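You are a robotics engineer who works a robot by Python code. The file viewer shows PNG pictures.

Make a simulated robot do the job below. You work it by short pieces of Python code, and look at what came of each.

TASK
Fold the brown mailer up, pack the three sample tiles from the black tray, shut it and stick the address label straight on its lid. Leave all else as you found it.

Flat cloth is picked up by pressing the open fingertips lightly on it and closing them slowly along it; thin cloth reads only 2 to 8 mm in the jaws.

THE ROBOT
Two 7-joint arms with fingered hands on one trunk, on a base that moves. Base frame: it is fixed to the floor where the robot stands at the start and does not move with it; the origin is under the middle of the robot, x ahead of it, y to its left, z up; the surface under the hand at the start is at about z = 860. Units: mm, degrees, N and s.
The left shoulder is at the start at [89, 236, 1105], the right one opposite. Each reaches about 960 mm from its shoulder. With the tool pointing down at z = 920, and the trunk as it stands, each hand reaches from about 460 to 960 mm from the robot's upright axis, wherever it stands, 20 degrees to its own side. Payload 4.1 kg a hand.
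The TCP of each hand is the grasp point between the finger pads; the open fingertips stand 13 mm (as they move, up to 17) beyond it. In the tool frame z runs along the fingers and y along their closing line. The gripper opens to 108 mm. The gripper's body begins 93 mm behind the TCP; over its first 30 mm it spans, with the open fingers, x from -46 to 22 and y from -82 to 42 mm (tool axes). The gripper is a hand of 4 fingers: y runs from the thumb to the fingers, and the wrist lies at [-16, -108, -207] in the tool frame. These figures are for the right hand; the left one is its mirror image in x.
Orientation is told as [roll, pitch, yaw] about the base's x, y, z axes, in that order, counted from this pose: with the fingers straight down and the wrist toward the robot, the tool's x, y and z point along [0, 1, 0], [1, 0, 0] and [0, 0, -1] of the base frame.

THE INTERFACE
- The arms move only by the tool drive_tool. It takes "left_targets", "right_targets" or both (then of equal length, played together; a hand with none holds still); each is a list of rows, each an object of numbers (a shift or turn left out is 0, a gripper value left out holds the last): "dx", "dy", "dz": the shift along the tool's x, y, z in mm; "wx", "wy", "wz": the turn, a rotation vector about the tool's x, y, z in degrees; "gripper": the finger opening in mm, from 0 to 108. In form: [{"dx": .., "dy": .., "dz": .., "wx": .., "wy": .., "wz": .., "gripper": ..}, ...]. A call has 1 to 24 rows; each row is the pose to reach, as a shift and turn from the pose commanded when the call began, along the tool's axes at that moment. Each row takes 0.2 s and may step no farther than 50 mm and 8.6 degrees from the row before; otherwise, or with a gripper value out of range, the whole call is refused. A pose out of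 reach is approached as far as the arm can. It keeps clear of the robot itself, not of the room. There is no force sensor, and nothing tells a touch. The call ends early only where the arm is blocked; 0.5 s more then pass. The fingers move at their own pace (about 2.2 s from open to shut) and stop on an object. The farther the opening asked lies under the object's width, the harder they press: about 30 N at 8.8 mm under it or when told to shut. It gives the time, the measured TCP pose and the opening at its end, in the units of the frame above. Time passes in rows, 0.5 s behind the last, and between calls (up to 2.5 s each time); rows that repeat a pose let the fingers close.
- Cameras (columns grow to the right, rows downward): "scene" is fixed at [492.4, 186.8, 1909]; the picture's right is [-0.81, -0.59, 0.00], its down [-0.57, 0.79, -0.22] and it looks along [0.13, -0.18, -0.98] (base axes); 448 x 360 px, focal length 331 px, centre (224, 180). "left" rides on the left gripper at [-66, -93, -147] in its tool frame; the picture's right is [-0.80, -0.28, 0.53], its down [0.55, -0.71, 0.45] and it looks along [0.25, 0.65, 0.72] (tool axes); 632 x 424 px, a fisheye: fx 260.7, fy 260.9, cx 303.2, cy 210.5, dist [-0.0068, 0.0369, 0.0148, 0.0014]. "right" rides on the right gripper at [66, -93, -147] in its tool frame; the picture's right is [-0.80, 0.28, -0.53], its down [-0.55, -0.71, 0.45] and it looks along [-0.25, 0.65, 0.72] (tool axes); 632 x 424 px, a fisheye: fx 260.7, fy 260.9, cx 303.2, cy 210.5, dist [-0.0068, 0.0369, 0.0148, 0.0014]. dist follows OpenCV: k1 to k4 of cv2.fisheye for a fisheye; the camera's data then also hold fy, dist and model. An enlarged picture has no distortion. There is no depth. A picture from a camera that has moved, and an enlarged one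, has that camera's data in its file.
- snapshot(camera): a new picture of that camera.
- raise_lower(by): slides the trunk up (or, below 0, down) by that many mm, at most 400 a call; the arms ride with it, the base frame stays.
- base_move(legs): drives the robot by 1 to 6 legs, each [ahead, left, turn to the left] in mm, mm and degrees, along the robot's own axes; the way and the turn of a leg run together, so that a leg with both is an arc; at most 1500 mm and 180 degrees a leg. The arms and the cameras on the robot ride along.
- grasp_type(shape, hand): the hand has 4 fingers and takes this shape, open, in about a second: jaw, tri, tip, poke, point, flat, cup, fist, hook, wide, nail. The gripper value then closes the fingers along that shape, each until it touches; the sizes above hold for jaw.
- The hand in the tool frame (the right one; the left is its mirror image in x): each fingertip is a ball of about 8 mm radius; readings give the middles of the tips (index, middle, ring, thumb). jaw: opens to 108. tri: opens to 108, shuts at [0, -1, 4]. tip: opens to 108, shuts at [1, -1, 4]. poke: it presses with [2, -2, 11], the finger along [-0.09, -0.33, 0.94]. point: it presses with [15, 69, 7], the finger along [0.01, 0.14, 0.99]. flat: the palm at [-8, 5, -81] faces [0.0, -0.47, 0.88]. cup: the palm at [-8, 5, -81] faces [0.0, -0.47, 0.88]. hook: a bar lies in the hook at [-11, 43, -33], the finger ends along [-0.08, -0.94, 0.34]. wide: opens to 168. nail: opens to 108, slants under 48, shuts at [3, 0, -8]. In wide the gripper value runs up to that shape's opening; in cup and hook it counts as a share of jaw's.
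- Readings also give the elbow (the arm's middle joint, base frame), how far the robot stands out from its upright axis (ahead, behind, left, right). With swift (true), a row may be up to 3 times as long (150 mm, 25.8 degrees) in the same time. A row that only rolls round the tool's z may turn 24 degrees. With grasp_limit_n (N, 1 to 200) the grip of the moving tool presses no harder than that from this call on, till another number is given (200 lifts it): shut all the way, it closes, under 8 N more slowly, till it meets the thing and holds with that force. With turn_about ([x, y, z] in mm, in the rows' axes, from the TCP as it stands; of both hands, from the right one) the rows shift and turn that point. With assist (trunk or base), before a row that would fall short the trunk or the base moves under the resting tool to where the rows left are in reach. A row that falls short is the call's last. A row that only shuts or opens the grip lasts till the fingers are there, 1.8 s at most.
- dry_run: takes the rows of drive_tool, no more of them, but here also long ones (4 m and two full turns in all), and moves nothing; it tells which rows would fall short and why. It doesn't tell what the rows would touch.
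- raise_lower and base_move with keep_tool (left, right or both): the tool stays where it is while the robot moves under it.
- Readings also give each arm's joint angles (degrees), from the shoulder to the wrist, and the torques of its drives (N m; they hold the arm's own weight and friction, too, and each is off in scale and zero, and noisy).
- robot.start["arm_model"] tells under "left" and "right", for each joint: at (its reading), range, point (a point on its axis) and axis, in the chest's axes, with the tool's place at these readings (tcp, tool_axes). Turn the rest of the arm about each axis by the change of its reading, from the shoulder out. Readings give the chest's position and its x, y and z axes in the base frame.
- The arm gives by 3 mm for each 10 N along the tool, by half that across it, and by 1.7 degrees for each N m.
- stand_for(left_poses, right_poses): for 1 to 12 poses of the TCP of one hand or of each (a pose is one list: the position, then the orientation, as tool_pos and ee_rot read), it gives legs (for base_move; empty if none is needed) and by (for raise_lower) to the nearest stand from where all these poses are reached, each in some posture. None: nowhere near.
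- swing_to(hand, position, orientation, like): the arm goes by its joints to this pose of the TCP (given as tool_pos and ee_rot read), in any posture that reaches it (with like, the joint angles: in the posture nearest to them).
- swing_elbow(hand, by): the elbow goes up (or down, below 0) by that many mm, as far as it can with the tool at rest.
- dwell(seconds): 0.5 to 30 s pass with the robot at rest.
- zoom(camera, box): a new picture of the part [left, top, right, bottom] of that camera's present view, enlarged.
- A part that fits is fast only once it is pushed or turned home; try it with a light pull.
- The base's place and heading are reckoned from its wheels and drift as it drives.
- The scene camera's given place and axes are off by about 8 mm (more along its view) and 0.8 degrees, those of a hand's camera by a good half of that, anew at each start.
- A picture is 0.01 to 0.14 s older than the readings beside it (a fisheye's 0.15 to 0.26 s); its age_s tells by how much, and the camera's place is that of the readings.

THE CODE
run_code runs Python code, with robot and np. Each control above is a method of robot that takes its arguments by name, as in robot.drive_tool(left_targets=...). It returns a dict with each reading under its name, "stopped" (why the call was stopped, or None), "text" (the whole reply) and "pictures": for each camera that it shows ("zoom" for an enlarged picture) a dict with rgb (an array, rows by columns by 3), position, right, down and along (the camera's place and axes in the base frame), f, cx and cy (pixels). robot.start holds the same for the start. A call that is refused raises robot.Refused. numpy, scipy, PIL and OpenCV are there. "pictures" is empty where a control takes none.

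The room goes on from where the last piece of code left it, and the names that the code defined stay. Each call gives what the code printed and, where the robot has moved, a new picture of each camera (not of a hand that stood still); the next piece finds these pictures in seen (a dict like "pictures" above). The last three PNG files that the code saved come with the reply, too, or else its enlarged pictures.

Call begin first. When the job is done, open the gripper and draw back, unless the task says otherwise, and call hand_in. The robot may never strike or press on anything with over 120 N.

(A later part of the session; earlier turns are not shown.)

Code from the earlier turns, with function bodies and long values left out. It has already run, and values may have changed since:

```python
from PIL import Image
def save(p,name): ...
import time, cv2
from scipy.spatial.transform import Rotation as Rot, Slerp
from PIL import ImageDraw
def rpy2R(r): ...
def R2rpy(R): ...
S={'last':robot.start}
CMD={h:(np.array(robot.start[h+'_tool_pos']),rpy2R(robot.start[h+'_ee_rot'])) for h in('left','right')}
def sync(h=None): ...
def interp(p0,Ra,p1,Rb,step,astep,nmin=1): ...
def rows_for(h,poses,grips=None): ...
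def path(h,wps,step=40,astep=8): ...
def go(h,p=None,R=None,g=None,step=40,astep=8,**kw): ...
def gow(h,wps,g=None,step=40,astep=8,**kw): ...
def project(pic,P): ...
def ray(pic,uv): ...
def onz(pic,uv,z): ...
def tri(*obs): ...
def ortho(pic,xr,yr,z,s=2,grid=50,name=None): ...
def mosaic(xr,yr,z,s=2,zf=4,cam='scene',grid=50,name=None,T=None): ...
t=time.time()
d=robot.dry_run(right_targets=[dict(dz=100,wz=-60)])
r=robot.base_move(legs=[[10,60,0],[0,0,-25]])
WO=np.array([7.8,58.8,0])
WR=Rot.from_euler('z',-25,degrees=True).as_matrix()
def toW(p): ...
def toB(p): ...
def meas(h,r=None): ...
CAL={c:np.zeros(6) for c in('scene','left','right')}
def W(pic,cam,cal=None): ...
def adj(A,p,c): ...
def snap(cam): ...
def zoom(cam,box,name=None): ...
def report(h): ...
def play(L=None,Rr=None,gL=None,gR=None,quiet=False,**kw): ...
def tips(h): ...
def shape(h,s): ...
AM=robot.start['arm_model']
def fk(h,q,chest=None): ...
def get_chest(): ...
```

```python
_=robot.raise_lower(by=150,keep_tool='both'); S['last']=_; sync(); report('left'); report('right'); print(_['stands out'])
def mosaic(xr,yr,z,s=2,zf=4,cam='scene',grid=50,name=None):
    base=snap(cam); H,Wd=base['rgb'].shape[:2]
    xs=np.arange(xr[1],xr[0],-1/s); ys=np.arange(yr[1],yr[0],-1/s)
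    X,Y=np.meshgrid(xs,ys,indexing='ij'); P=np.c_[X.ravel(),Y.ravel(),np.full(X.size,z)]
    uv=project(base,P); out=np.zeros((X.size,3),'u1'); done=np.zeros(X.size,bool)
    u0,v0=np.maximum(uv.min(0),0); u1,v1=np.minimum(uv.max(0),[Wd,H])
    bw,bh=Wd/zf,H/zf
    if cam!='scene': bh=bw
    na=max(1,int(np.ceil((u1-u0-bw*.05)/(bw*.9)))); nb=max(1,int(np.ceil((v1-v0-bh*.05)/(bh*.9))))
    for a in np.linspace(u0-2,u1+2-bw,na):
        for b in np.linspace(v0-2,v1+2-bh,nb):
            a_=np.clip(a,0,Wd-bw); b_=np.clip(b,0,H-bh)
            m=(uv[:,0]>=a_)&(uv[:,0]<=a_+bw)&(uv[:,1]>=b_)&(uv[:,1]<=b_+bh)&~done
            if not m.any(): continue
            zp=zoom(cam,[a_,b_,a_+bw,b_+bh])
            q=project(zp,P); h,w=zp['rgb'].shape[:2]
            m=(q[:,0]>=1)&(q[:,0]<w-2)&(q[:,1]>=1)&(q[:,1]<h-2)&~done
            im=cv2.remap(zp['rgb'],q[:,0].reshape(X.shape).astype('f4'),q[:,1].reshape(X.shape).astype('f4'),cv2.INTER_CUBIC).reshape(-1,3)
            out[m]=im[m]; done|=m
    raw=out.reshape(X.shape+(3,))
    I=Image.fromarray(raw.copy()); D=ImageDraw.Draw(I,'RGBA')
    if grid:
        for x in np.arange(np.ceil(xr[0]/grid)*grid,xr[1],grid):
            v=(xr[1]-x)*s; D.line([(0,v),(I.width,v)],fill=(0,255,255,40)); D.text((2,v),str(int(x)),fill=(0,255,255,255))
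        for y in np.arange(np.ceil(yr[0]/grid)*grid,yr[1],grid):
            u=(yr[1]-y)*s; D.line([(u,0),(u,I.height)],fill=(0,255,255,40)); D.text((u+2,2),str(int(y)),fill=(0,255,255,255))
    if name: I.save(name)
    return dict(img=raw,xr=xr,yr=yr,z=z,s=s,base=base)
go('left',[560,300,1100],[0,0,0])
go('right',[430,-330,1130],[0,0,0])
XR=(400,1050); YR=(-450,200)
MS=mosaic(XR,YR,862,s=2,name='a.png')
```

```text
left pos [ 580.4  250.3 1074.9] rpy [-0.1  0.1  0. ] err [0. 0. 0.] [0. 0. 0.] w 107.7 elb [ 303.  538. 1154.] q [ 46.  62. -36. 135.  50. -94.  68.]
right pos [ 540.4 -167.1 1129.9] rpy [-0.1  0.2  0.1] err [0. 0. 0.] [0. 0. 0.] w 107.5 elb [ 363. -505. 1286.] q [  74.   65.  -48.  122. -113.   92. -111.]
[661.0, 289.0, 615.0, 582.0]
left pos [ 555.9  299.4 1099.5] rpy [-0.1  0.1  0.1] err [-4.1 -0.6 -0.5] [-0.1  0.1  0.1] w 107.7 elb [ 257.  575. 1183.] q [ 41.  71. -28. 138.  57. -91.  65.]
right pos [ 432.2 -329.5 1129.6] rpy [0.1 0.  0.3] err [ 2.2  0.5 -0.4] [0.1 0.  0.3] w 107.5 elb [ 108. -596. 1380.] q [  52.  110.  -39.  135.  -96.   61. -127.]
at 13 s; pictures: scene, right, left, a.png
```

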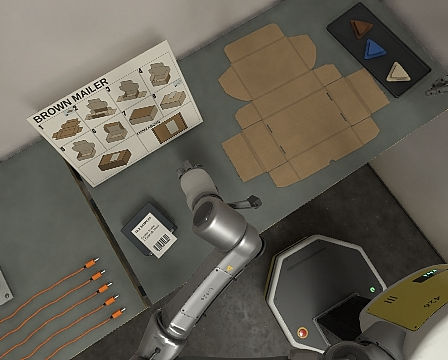

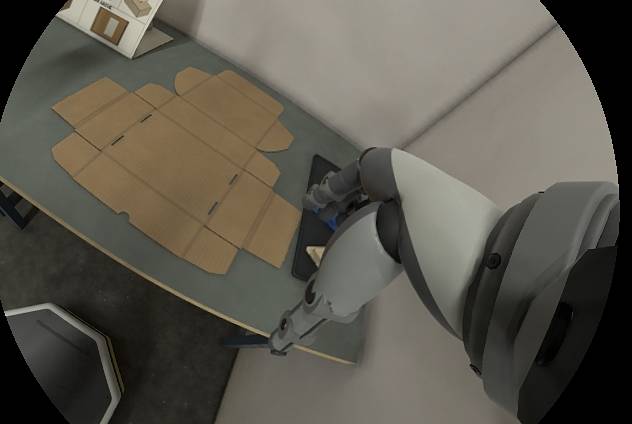

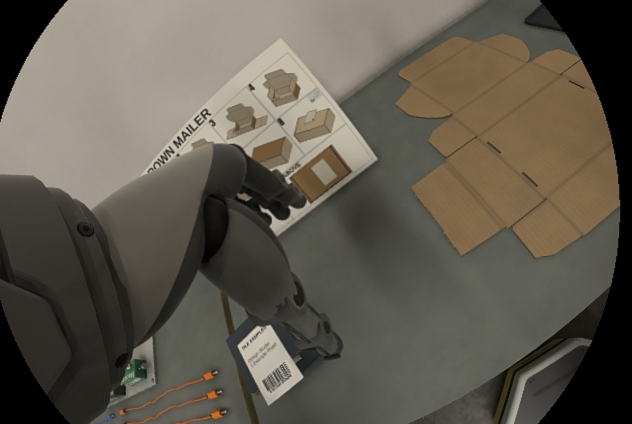

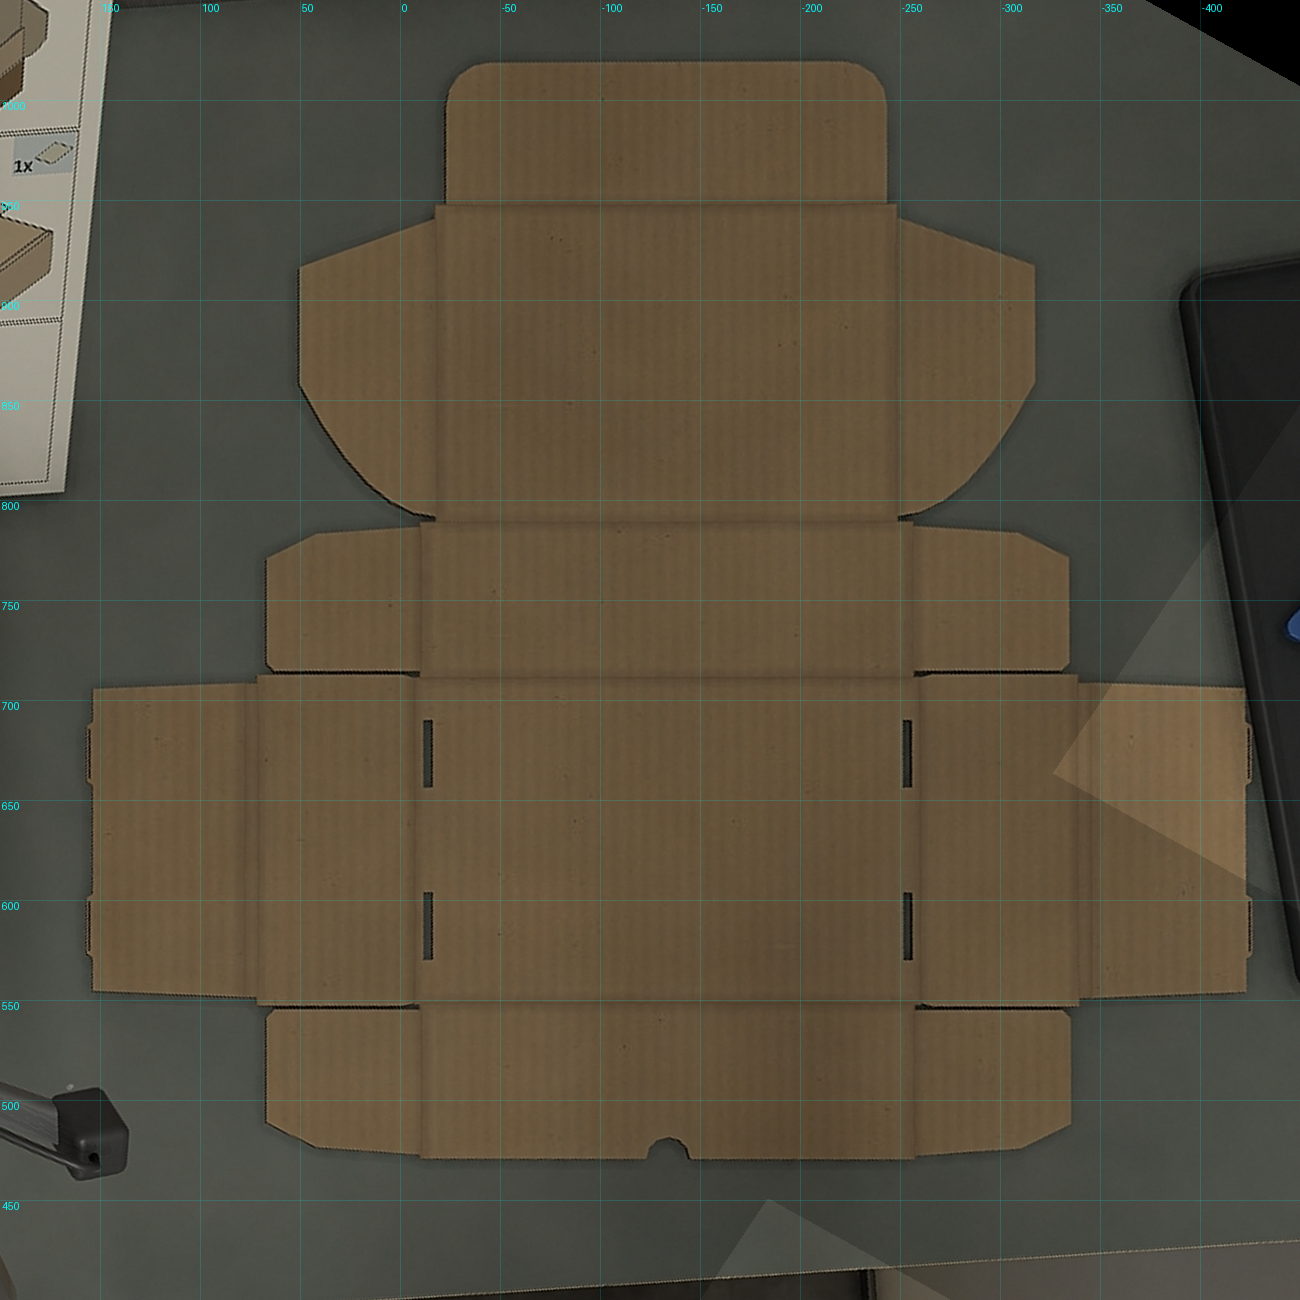

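```python
LMpx=[(428,753),(428,926),(907,753),(907,926),(668,1140),(93,689),(92,991),(266,557),(266,1122),(1070,557),(1071,1122),(300,267),(1035,265),(436,210),(897,210),(1246,992),(262,673),(1075,1008),(262,1008),(1075,673),(430,520),(905,520)]
LM=np.array([[XR[1]-v/2,YR[1]-u/2,862] for u,v in LMpx])
def feat(im):
    im=cv2.GaussianBlur(im.astype('f4'),(0,0),1.0); return (im[...,0]-im[...,2])/(im.mean(-1).mean()+1e-3)+im[...,0]/im[...,0].mean()*0.5
def patch(pic,P,half,s=2):
    g=np.arange(half,-half-1e-6,-1/s); X,Y=np.meshgrid(P[0]+g,P[1]+g,indexing='ij')
    uv=project(pic,np.c_[X.ravel(),Y.ravel(),np.full(X.size,P[2])]); h,w=pic['rgb'].shape[:2]
    return cv2.remap(pic['rgb'],uv[:,0].reshape(X.shape).astype('f4'),uv[:,1].reshape(X.shape).astype('f4'),cv2.INTER_LINEAR)
def match(pic,i,half=48,th=22):
    u,v=LMpx[i]; T=MS['img'][v-2*th:v+2*th+1,u-2*th:u+2*th+1]
    uv=project(pic,LM[i])[0]; h,w=pic['rgb'].shape[:2]
    if not(10<uv[0]<w-10 and 10<uv[1]<h-10): return None
    Pm=patch(pic,LM[i],half)
    c=cv2.matchTemplate(feat(Pm),feat(T),cv2.TM_CCOEFF_NORMED); _,mx,_,(a,b)=cv2.minMaxLoc(c)
    if mx<0.85 or a in(0,c.shape[1]-1) or b in(0,c.shape[0]-1): return None
    da=(c[b,a-1]-c[b,a+1])/(2*(c[b,a-1]-2*c[b,a]+c[b,a+1])); db=(c[b-1,a]-c[b+1,a])/(2*(c[b-1,a]-2*c[b,a]+c[b+1,a]))
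    o=2*(half-th); P=LM[i]+np.array([-(b+db-o)/2,-(a+da-o)/2,0])
    return project(pic,P)[0],mx,P
OBS=[]
def collect(cam):
    robot.dwell(seconds=0.5)
    b=snap(cam); uv=project(b,LM); ok=(uv[:,0]>20)&(uv[:,0]<612)&(uv[:,1]>10)&(uv[:,1]<414)
    lo=uv[ok].min(0)-15; hi=uv[ok].max(0)+15; pics=[]
    n=np.ceil((hi-lo)/170).astype(int); sz=(hi-lo)/n
    for i in range(n[0]):
        for j in range(n[1]):
            c=lo+sz*[i+.5,j+.5]; hw=max(sz)/2+15
            box=[max(0,c[0]-hw),max(0,c[1]-hw),min(632,c[0]+hw),min(424,c[1]+hw)]
            pics.append(zoom(cam,box))
    k=0; offs=[]
    for i in range(len(LM)):
        best=None
        for p in pics:
            m=match(p,i)
            if m and (best is None or m[1]>best[1][1]): best=(p,m)
        if best: OBS.append((cam,{a:v for a,v in best[0].items() if a not in('rgb','raw')},i,best[1][0])); k+=1; offs.append(best[1][2]-LM[i])
    print(cam,k,'landmarks; median offset',np.median(offs,0) if k else None)
go('right',[480,-230,1080],[0,0,0]); collect('right'); collect('left')
go('right',[600,-230,1000],[0,0,25]); collect('right')
go('right',[560,-140,1050],[0,0,-30]); collect('right')
go('right',[640,-200,1080],[0,25,0]); collect('right')
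go('right',[520,-200,1000],[-20,-10,0]); collect('right')
go('right',[480,-230,1100],[0,0,0])
```

```text
right pos [ 479.9 -229.4 1081.3] rpy [0.  0.2 0.1] err [-0.1  0.6  1.3] [-0.   0.2  0.1] w 107.5 elb [ 284. -567. 1276.] q [  62.   78.  -44.  135. -114.   85. -110.]
right 19 landmarks; median offset [6.7 8.7 0. ]
left 17 landmarks; median offset [ 7.8 15.4  0. ]
right pos [ 599.3 -230.1 1004.5] rpy [-0.1  0.  25. ] err [-0.7 -0.1  4.5] [-0.1 -0.   0. ] w 107.5 elb [ 301. -554. 1218.] q [  55.   71.  -51.  108. -110.   58. -154.]
right 16 landmarks; median offset [9.9 9.9 0. ]
right pos [ 560.3 -140.1 1049.7] rpy [  0.1  -0.1 -30. ] err [ 0.3 -0.1 -0.3] [ 0.  -0.1  0. ] w 107.5 elb [ 423. -431. 1242.] q [  75.   50.  -58.  117. -126.  110.  -79.]
right 18 landmarks; median offset [ 7.7 10.7  0. ]
right pos [ 638.7 -199.9 1079.5] rpy [ 0.2 25.1  0.2] err [-1.3  0.1 -0.5] [0.2 0.1 0.1] w 107.6 elb [ 402. -461. 1264.] q [  75.   56.  -56.   83. -100.   92. -139.]
right 16 landmarks; median offset [7.2 9.9 0. ]
right pos [ 520.2 -201.8  998.4] rpy [-19.7 -10.1  -0.1] err [ 0.2 -1.8 -1.6] [ 0.3 -0.1 -0. ] w 107.6 elb [ 392. -473. 1244.] q [  72.   58.  -71.  134. -143.  105.  -99.]
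right 18 landmarks; median offset [ 4.3 13.1  0. ]
right pos [ 481.2 -232.8 1099.2] rpy [ 0.1 -0.1  0.4] err [ 1.2 -2.8 -0.8] [ 0.1 -0.1  0.4] w 107.6 elb [ 273. -568. 1321.] q [  72.   83.  -55.  134. -110.   79. -109.]
at 26 s; pictures: scene, right, 094_zoom.png, 095_zoom.png, 096_zoom.png
```

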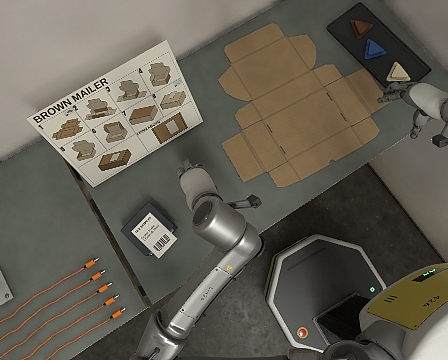

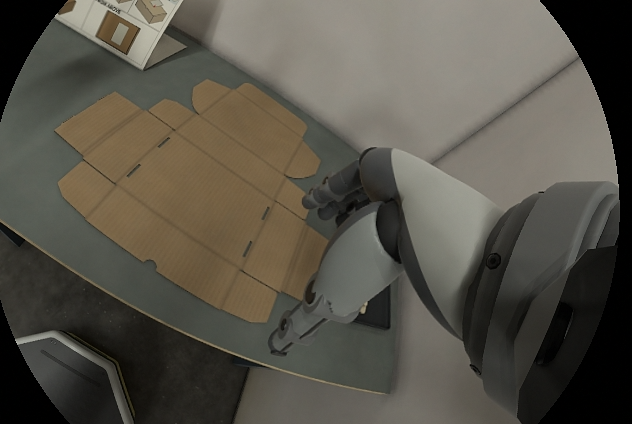

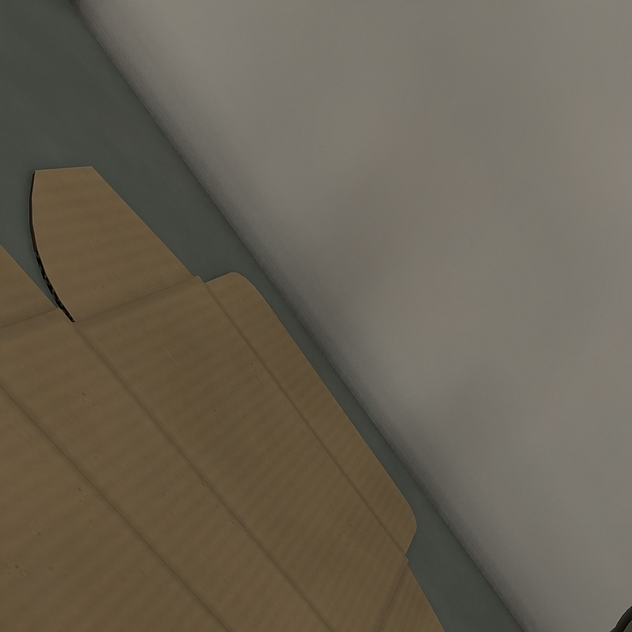

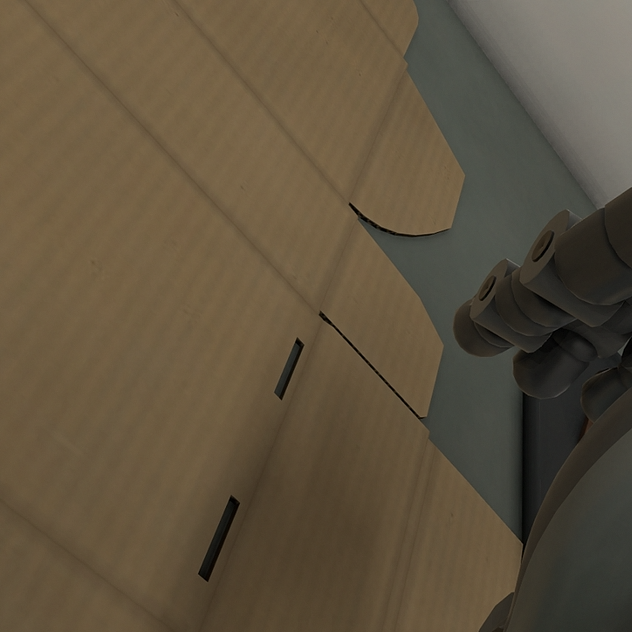

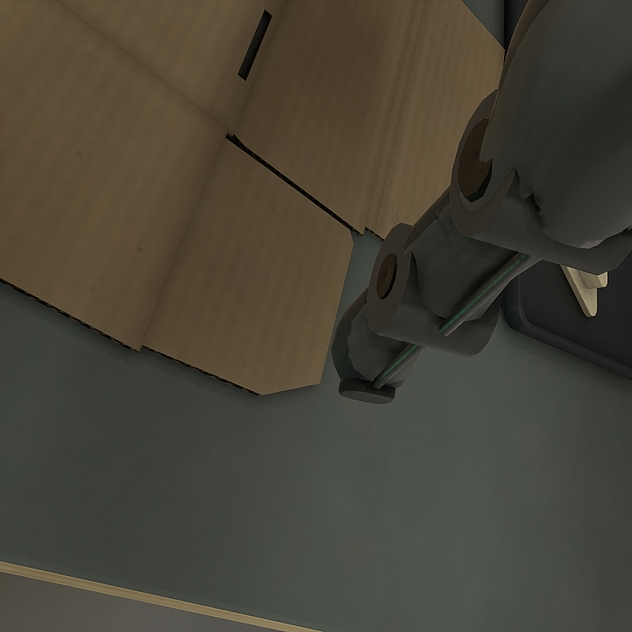

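```python
go('left',[560,120,1050],[0,0,0]); collect('left')
go('left',[620,60,1000],[0,0,-25]); collect('left')
go('left',[600,30,1050],[0,0,30]); collect('left')
go('left',[660,60,1080],[0,25,0]); collect('left')
go('left',[560,80,1000],[15,-10,0]); collect('left')
go('left',[560,250,1080],[0,0,0])
from scipy.optimize import least_squares
sb=MS['base']; sb={a:v for a,v in sb.items() if a not in('rgb','raw')}
SOBS=[('scene',sb,i,project(sb,LM[i])[0]) for i in range(len(LM))]
cams=['scene','left','right']
def res(x,ret=False):
    c={k:x[6*i:6*i+6] for i,k in enumerate(cams)}; P=x[18:].reshape(-1,3); out=[]
    for cam,p,i,uv in OBS+SOBS:
        q=p|adj(p['A0'],p['p0'],c[cam]); d=ray(q,uv); v=P[i]-q['position']
        out.append(np.cross(v,d)/0.7)
    out=np.array(out)
    if ret: return out*0.7
    pri=[c['scene']/[8,8,12,.8,.8,.8],c['left']/[4,4,4,.45,.45,.45],c['right']/[4,4,4,.45,.45,.45],(P-LM).ravel()/50]
    return np.r_[out.ravel(),np.concatenate(pri)]
sol=least_squares(res,np.r_[np.zeros(18),LM.ravel()],loss='soft_l1')
np.set_printoptions(precision=2)
print(sol.x[:18].reshape(3,6)); LMs=sol.x[18:].reshape(-1,3)
e=np.linalg.norm(res(sol.x,True),axis=1); print(np.median(e),e.max())
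for i in range(len(LM)): print(i,LM[i][:2],LMs[i],sum(o[2]==i for o in OBS))
np.set_printoptions(precision=1)
```

```text
left pos [ 559.5  117.9 1048.3] rpy [-0.   0.1  0.1] err [-0.5 -2.1 -1.7] [-0.   0.1  0.1] w 107.7 elb [ 388.  449. 1139.] q [  57.   47.  -54.  136.   41. -105.   84.]
left 19 landmarks; median offset [ 7.2 13.4  0. ]
left pos [618.7  56.2 998.6] rpy [  0.1   0.4 -24.8] err [-1.3 -3.8 -1.4] [0.3 0.3 0.2] w 108.0 elb [ 397.  423. 1125.] q [ 57.  42. -58. 121.  42. -80.  58.]
left 17 landmarks; median offset [ 9.1 18.2  0. ]
left pos [ 601.5   29.  1049.5] rpy [ 0.1 -0.2 30.1] err [ 1.5 -1.  -0.5] [ 0.2 -0.1  0.1] w 108.0 elb [ 462.  330. 1208.] q [  76.   32.  -70.  118.   52. -115.  122.]
left 15 landmarks; median offset [ 8.5 11.9  0. ]
left pos [ 660.2   58.5 1079.3] rpy [ 0.1 25.2  0.2] err [ 0.2 -1.5 -0.7] [0.1 0.2 0.2] w 108.0 elb [ 457.  358. 1267.] q [ 83.  39. -65.  96.  79. -92.  72.]
left 21 landmarks; median offset [ 8.2 13.6  0. ]
left pos [ 559.6   78.9 1000.3] rpy [ 15.  -10.5   0.3] err [-0.4 -1.1  0.3] [ 0.  -0.5  0.3] w 108.0 elb [ 448.  380. 1215.] q [  76.   41.  -90.  133.   31. -108.  103.]
left 16 landmarks; median offset [ 6.7 16.2  0. ]
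left pos [ 559.5  250.8 1080.8] rpy [ 0.  -0.2  0.2] err [-0.5  0.8  0.8] [ 0.  -0.2  0.2] w 108.0 elb [ 280.  564. 1308.] q [ 73.  81. -74. 140.  52. -73.  85.]
[[ 0.34 -0.08 -4.21  0.08 -0.87 -0.14]
 [-1.97 -1.52 -6.68  0.05 -0.37  0.12]
 [ 6.75 -0.89 -9.46  0.2  -0.39  0.06]]
0.4821951149900195 10.369521615828926
0 [673.5 -14. ] [683.07   0.06 863.93] 10
1 [587. -14.] [596.47  -0.25 864.66] 10
2 [ 673.5 -253.5] [ 683.86 -238.44  863.36] 11
3 [ 587.  -253.5] [ 597.38 -238.44  863.63] 8
4 [ 480. -134.] [ 490.13 -119.66  865.13] 9
5 [705.5 153.5] [715.04 167.45 864.29] 10
6 [554.5 154. ] [563.18 167.22 865.34] 8
7 [771.5  67. ] [781.52  81.17 864.  ] 11
8 [489.  67.] [498.    80.3  865.46] 10
9 [ 771.5 -335. ] [ 782.71 -319.67  862.53] 7
10 [ 489.  -335.5] [ 499.73 -319.67  863.69] 6
11 [916.5  50. ] [927.87  64.56 863.17] 10
12 [ 917.5 -317.5] [ 929.49 -302.7   861.9 ] 9
13 [945. -18.] [956.78  -3.45 862.65] 10
14 [ 945.  -248.5] [ 957.35 -234.12  861.7 ] 10
15 [ 554. -423.] [ 564.91 -405.43  864.23] 2
16 [713.5  69. ] [723.19  82.94 864.11] 11
17 [ 546.  -337.5] [ 557.02 -322.06  863.05] 5
18 [546.  69.] [555.1   82.43 865.06] 10
19 [ 713.5 -337.5] [ 724.44 -322.53  862.43] 6
20 [790. -15.] [800.62  -0.83 862.97] 10
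21 [ 790.  -252.5] [ 801.4  -238.12  862.17] 9
at 38 s; pictures: scene, left, 145_zoom.png, 146_zoom.png, 147_zoom.png
```

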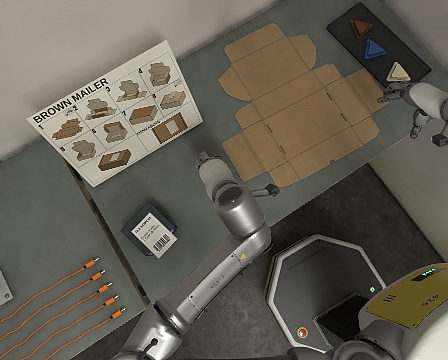

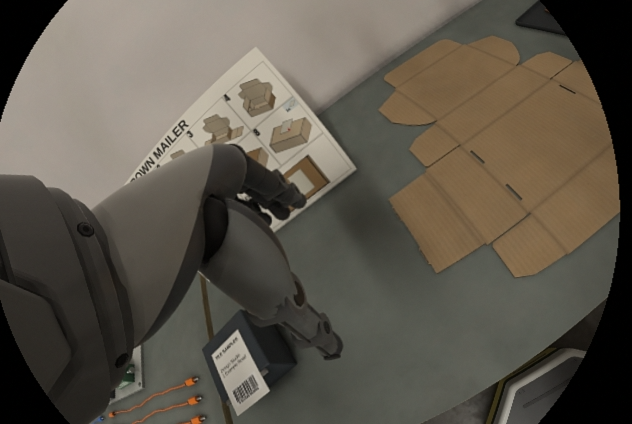

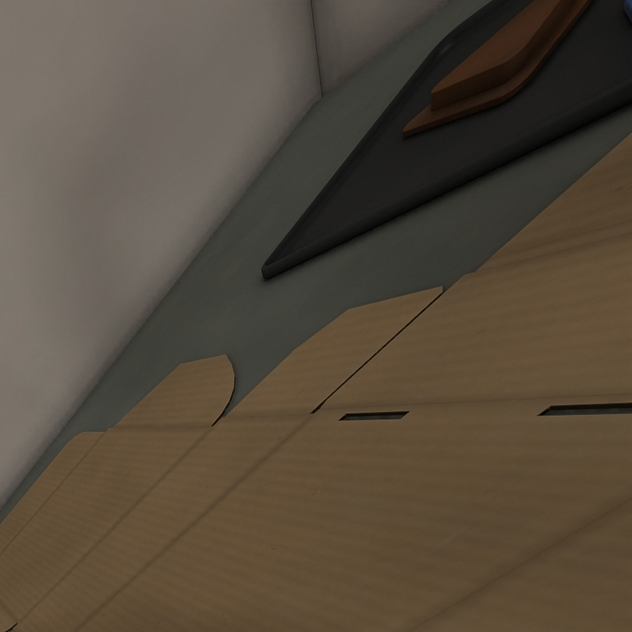

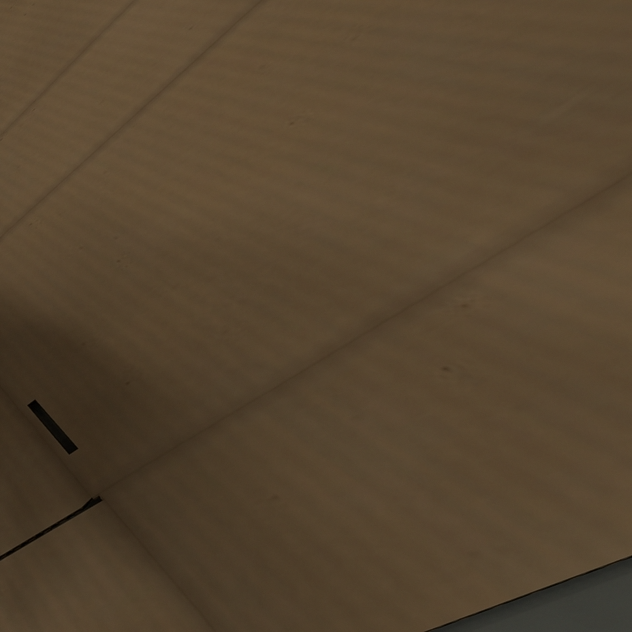

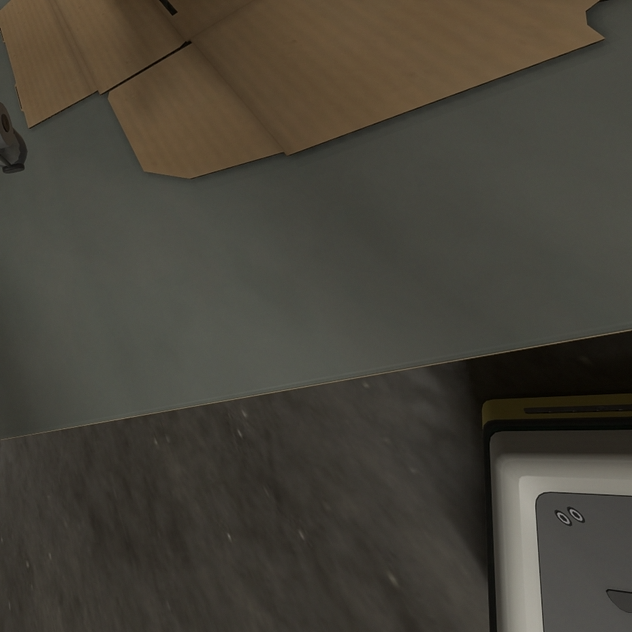

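```python
for i,k in enumerate(cams): CAL[k]=sol.x[6*i:6*i+6].copy()
def mark(pic,P,rad=None,col=(255,0,0),I=None):
    I=I or Image.fromarray(pic['rgb'].copy()); D=ImageDraw.Draw(I)
    for p in np.atleast_2d(P):
        u,v=project(pic,p)[0]; r=3 if rad is None else rad*pic['f']/((p-pic['position'])@pic['along'])
        D.ellipse([u-r,v-r,u+r,v+r],outline=col)
    return I
def sheet(ims,name,cols=3):
    ims=[Image.fromarray(i['rgb']) if isinstance(i,dict) else i for i in ims]
    w=max(i.width for i in ims); h=max(i.height for i in ims); rows=(len(ims)+cols-1)//cols
    O=Image.new('RGB',(w*min(cols,len(ims)),h*rows))
    for k,i in enumerate(ims): O.paste(i,((k%cols)*w,(k//cols)*h))
    O.save(name)
def look(cam,P,size,name=None):
    b=snap(cam); uv=project(b,P)[0]; d=np.linalg.norm(np.array(P)-b['position']); hw=size/2/d*b['f']
    H,Wd=b['rgb'].shape[:2]; hh=hw*(H/Wd if cam=='scene' else 1)
    u=np.clip(uv[0],min(hw,Wd/2),max(Wd-hw,Wd/2)); v=np.clip(uv[1],min(hh,H/2),max(H-hh,H/2))
    return zoom(cam,[max(0,u-hw),max(0,v-hh),min(Wd,u+hw),min(H,v+hh)],name)
ims=[]
for h in('left','right'):
    for j in(0,3):
        z=look(h,tips(h)[j],70); I=mark(z,tips(h),8); I=mark(W(z['raw'],h,np.zeros(6)),tips(h),8,(0,255,0),I); ims.append(I)
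    z=look('scene',tips(h).mean(0),200); ims.append(mark(z,tips(h),8))
sheet(ims,'a.png')
```

```text
at 38 s; pictures: a.png
```

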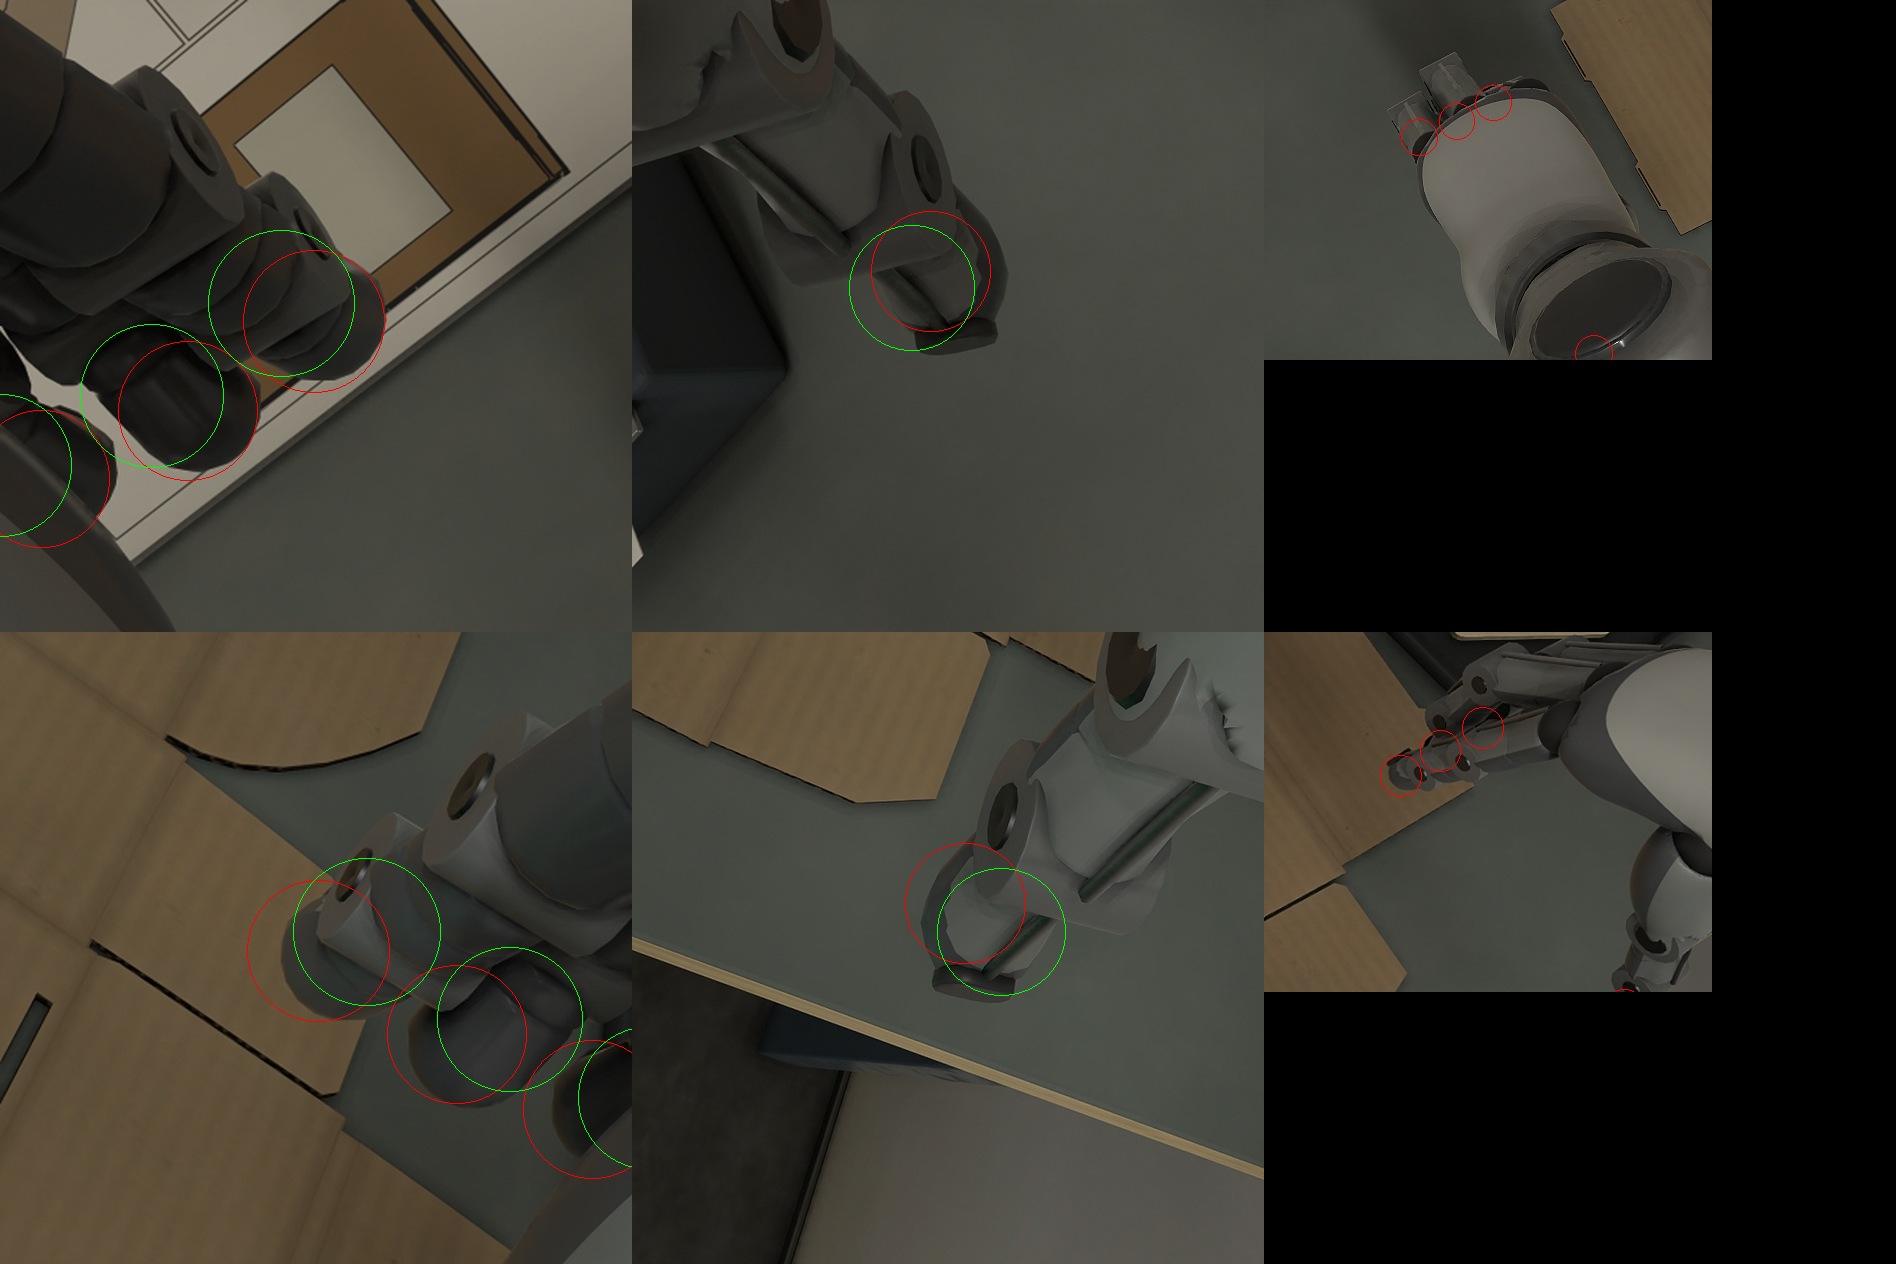

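```python
go('right',[600,-170,1060],[0,0,0])
go('left',[660,170,960],[0,0,-50])
ims=[]
def hold(h,n=2,g=None,**kw):
    P=[CMD[h]]*n
    return play(L=P,gL=g,**kw) if h=='left' else play(Rr=P,gR=g,**kw)
def side(txt):
    robot.dwell(seconds=0.5)
    p,R=meas('right'); z=look('left',p+[0,0,50],260); I=mark(z,tips('right'),8); I=mark(z,p,None,(0,255,0),I); ImageDraw.Draw(I).text((5,5),txt); ims.append(I); print(txt,S['last']['right_fingertips'],S['last']['right_width'])
side('jaw')
hold('right',2,0,quiet=True); hold('right',4,0,quiet=True); side('jaw shut')
shape('right','nail'); hold('right',2,45,quiet=True); side('nail45')
hold('right',2,0,quiet=True); side('nail0')
shape('right','poke'); side('poke')
shape('right','point'); side('point')
sheet(ims,'a.png'); ims=[]
shape('right','flat'); side('flat')
shape('right','hook'); side('hook')
shape('right','cup'); side('cup')
shape('right','fist'); side('fist')
shape('right','wide'); side('wide')
shape('right','nail'); side('nail open')
sheet(ims,'b.png')
```

```text
right pos [ 601.2 -172.6 1060.7] rpy [0.  0.  0.2] err [ 1.2 -2.6  0.7] [0.  0.  0.2] w 107.6 elb [ 368. -500. 1274.] q [  74.   64.  -60.  114. -120.   79. -113.]
left pos [661.4 170.3 961.6] rpy [  0.    0.1 -50. ] err [1.4 0.3 1.6] [0.1 0.1 0. ] w 108.0 elb [ 370.  503. 1254.] q [ 72.  63. -83. 111.  71. -38.  20.]
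jaw [[9.3, 61.1, 4.2], [-9.9, 62.3, 3.6], [-27.7, 61.5, 0.1], [-7.2, -60.6, 1.8]] 107.6
jaw shut [[11.7, 5.5, 5.4], [-11.3, -6.0, -0.9], [-26.5, 5.2, 0.2], [2.2, 1.3, 0.5]] 0.0
right nail [[0.8, 58.8, 3.5], [-9.9, -6.5, -48.1], [-27.0, -9.5, -58.1], [-5.7, -51.6, 3.6]] 100.2
nail45 [[-0.3, 29.7, -7.1], [-10.1, -3.8, -50.4], [-27.4, -7.7, -59.7], [-1.8, -31.3, -8.6]] 45.2
nail0 [[4.0, 4.8, -7.8], [-9.6, -4.0, -55.0], [-26.6, -8.3, -63.4], [2.9, -4.0, -9.3]] 0.0
right poke [[2.2, 5.7, 4.8], [-10.2, -4.8, -48.0], [-27.3, -7.1, -57.6], [7.5, -1.2, -42.2]] 0.0
poke [[2.2, 5.7, 4.8], [-10.2, -4.8, -48.0], [-27.3, -7.1, -57.6], [7.5, -1.2, -42.2]] 0.0
right point [[14.7, 70.0, -1.0], [-10.4, -7.2, -58.6], [-27.5, -11.0, -61.1], [12.3, 38.5, -32.0]] 0.0
point [[14.7, 70.0, -1.0], [-10.4, -7.2, -58.6], [-27.5, -11.0, -61.1], [12.3, 38.5, -32.0]] 0.0
right flat [[13.3, 103.4, -25.2], [-11.7, 105.9, -12.0], [-35.4, 96.0, -17.4], [13.9, 51.4, -28.8]] 103.6
flat [[13.3, 103.4, -25.2], [-11.7, 105.9, -12.0], [-35.4, 96.0, -17.4], [13.9, 51.4, -28.8]] 103.6
right hook [[9.3, 53.9, -13.5], [-10.9, 43.0, -9.1], [-30.8, 39.5, -13.6], [13.2, 48.4, -23.9]] 39.8
hook [[9.3, 53.9, -13.5], [-10.9, 43.0, -9.1], [-30.8, 39.5, -13.6], [13.2, 48.4, -23.9]] 39.8
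right cup [[20.6, 105.1, -29.8], [-10.0, 113.9, -19.4], [-39.8, 104.0, -23.8], [9.9, 38.4, -15.6]] 52.9
cup [[20.6, 105.1, -29.8], [-10.0, 113.9, -19.4], [-39.8, 104.0, -23.8], [9.9, 38.4, -15.6]] 52.9
right fist [[9.3, 17.9, -19.2], [-10.8, -7.8, -58.5], [-26.6, -11.1, -62.1], [9.6, 25.7, -31.0]] 0.2
fist [[9.3, 17.9, -19.2], [-10.8, -7.8, -58.5], [-26.6, -11.1, -62.1], [9.6, 25.7, -31.0]] 0.2
right wide [[9.4, 88.0, -17.6], [-10.6, 86.1, -15.3], [-31.2, 83.0, -17.4], [-10.0, -87.4, -12.6]] 155.6
wide [[9.4, 88.0, -17.6], [-10.6, 86.1, -15.3], [-31.2, 83.0, -17.4], [-10.0, -87.4, -12.6]] 155.6
right nail [[0.3, 61.1, 2.6], [-9.5, -2.8, -46.0], [-26.7, -7.1, -53.9], [-8.6, -62.5, 0.3]] 106.9
nail open [[0.3, 61.1, 2.6], [-9.5, -2.8, -46.0], [-26.7, -7.1, -53.9], [-8.6, -62.5, 0.3]] 106.9
at 69 s; pictures: scene, right, left, a.png, b.png
```

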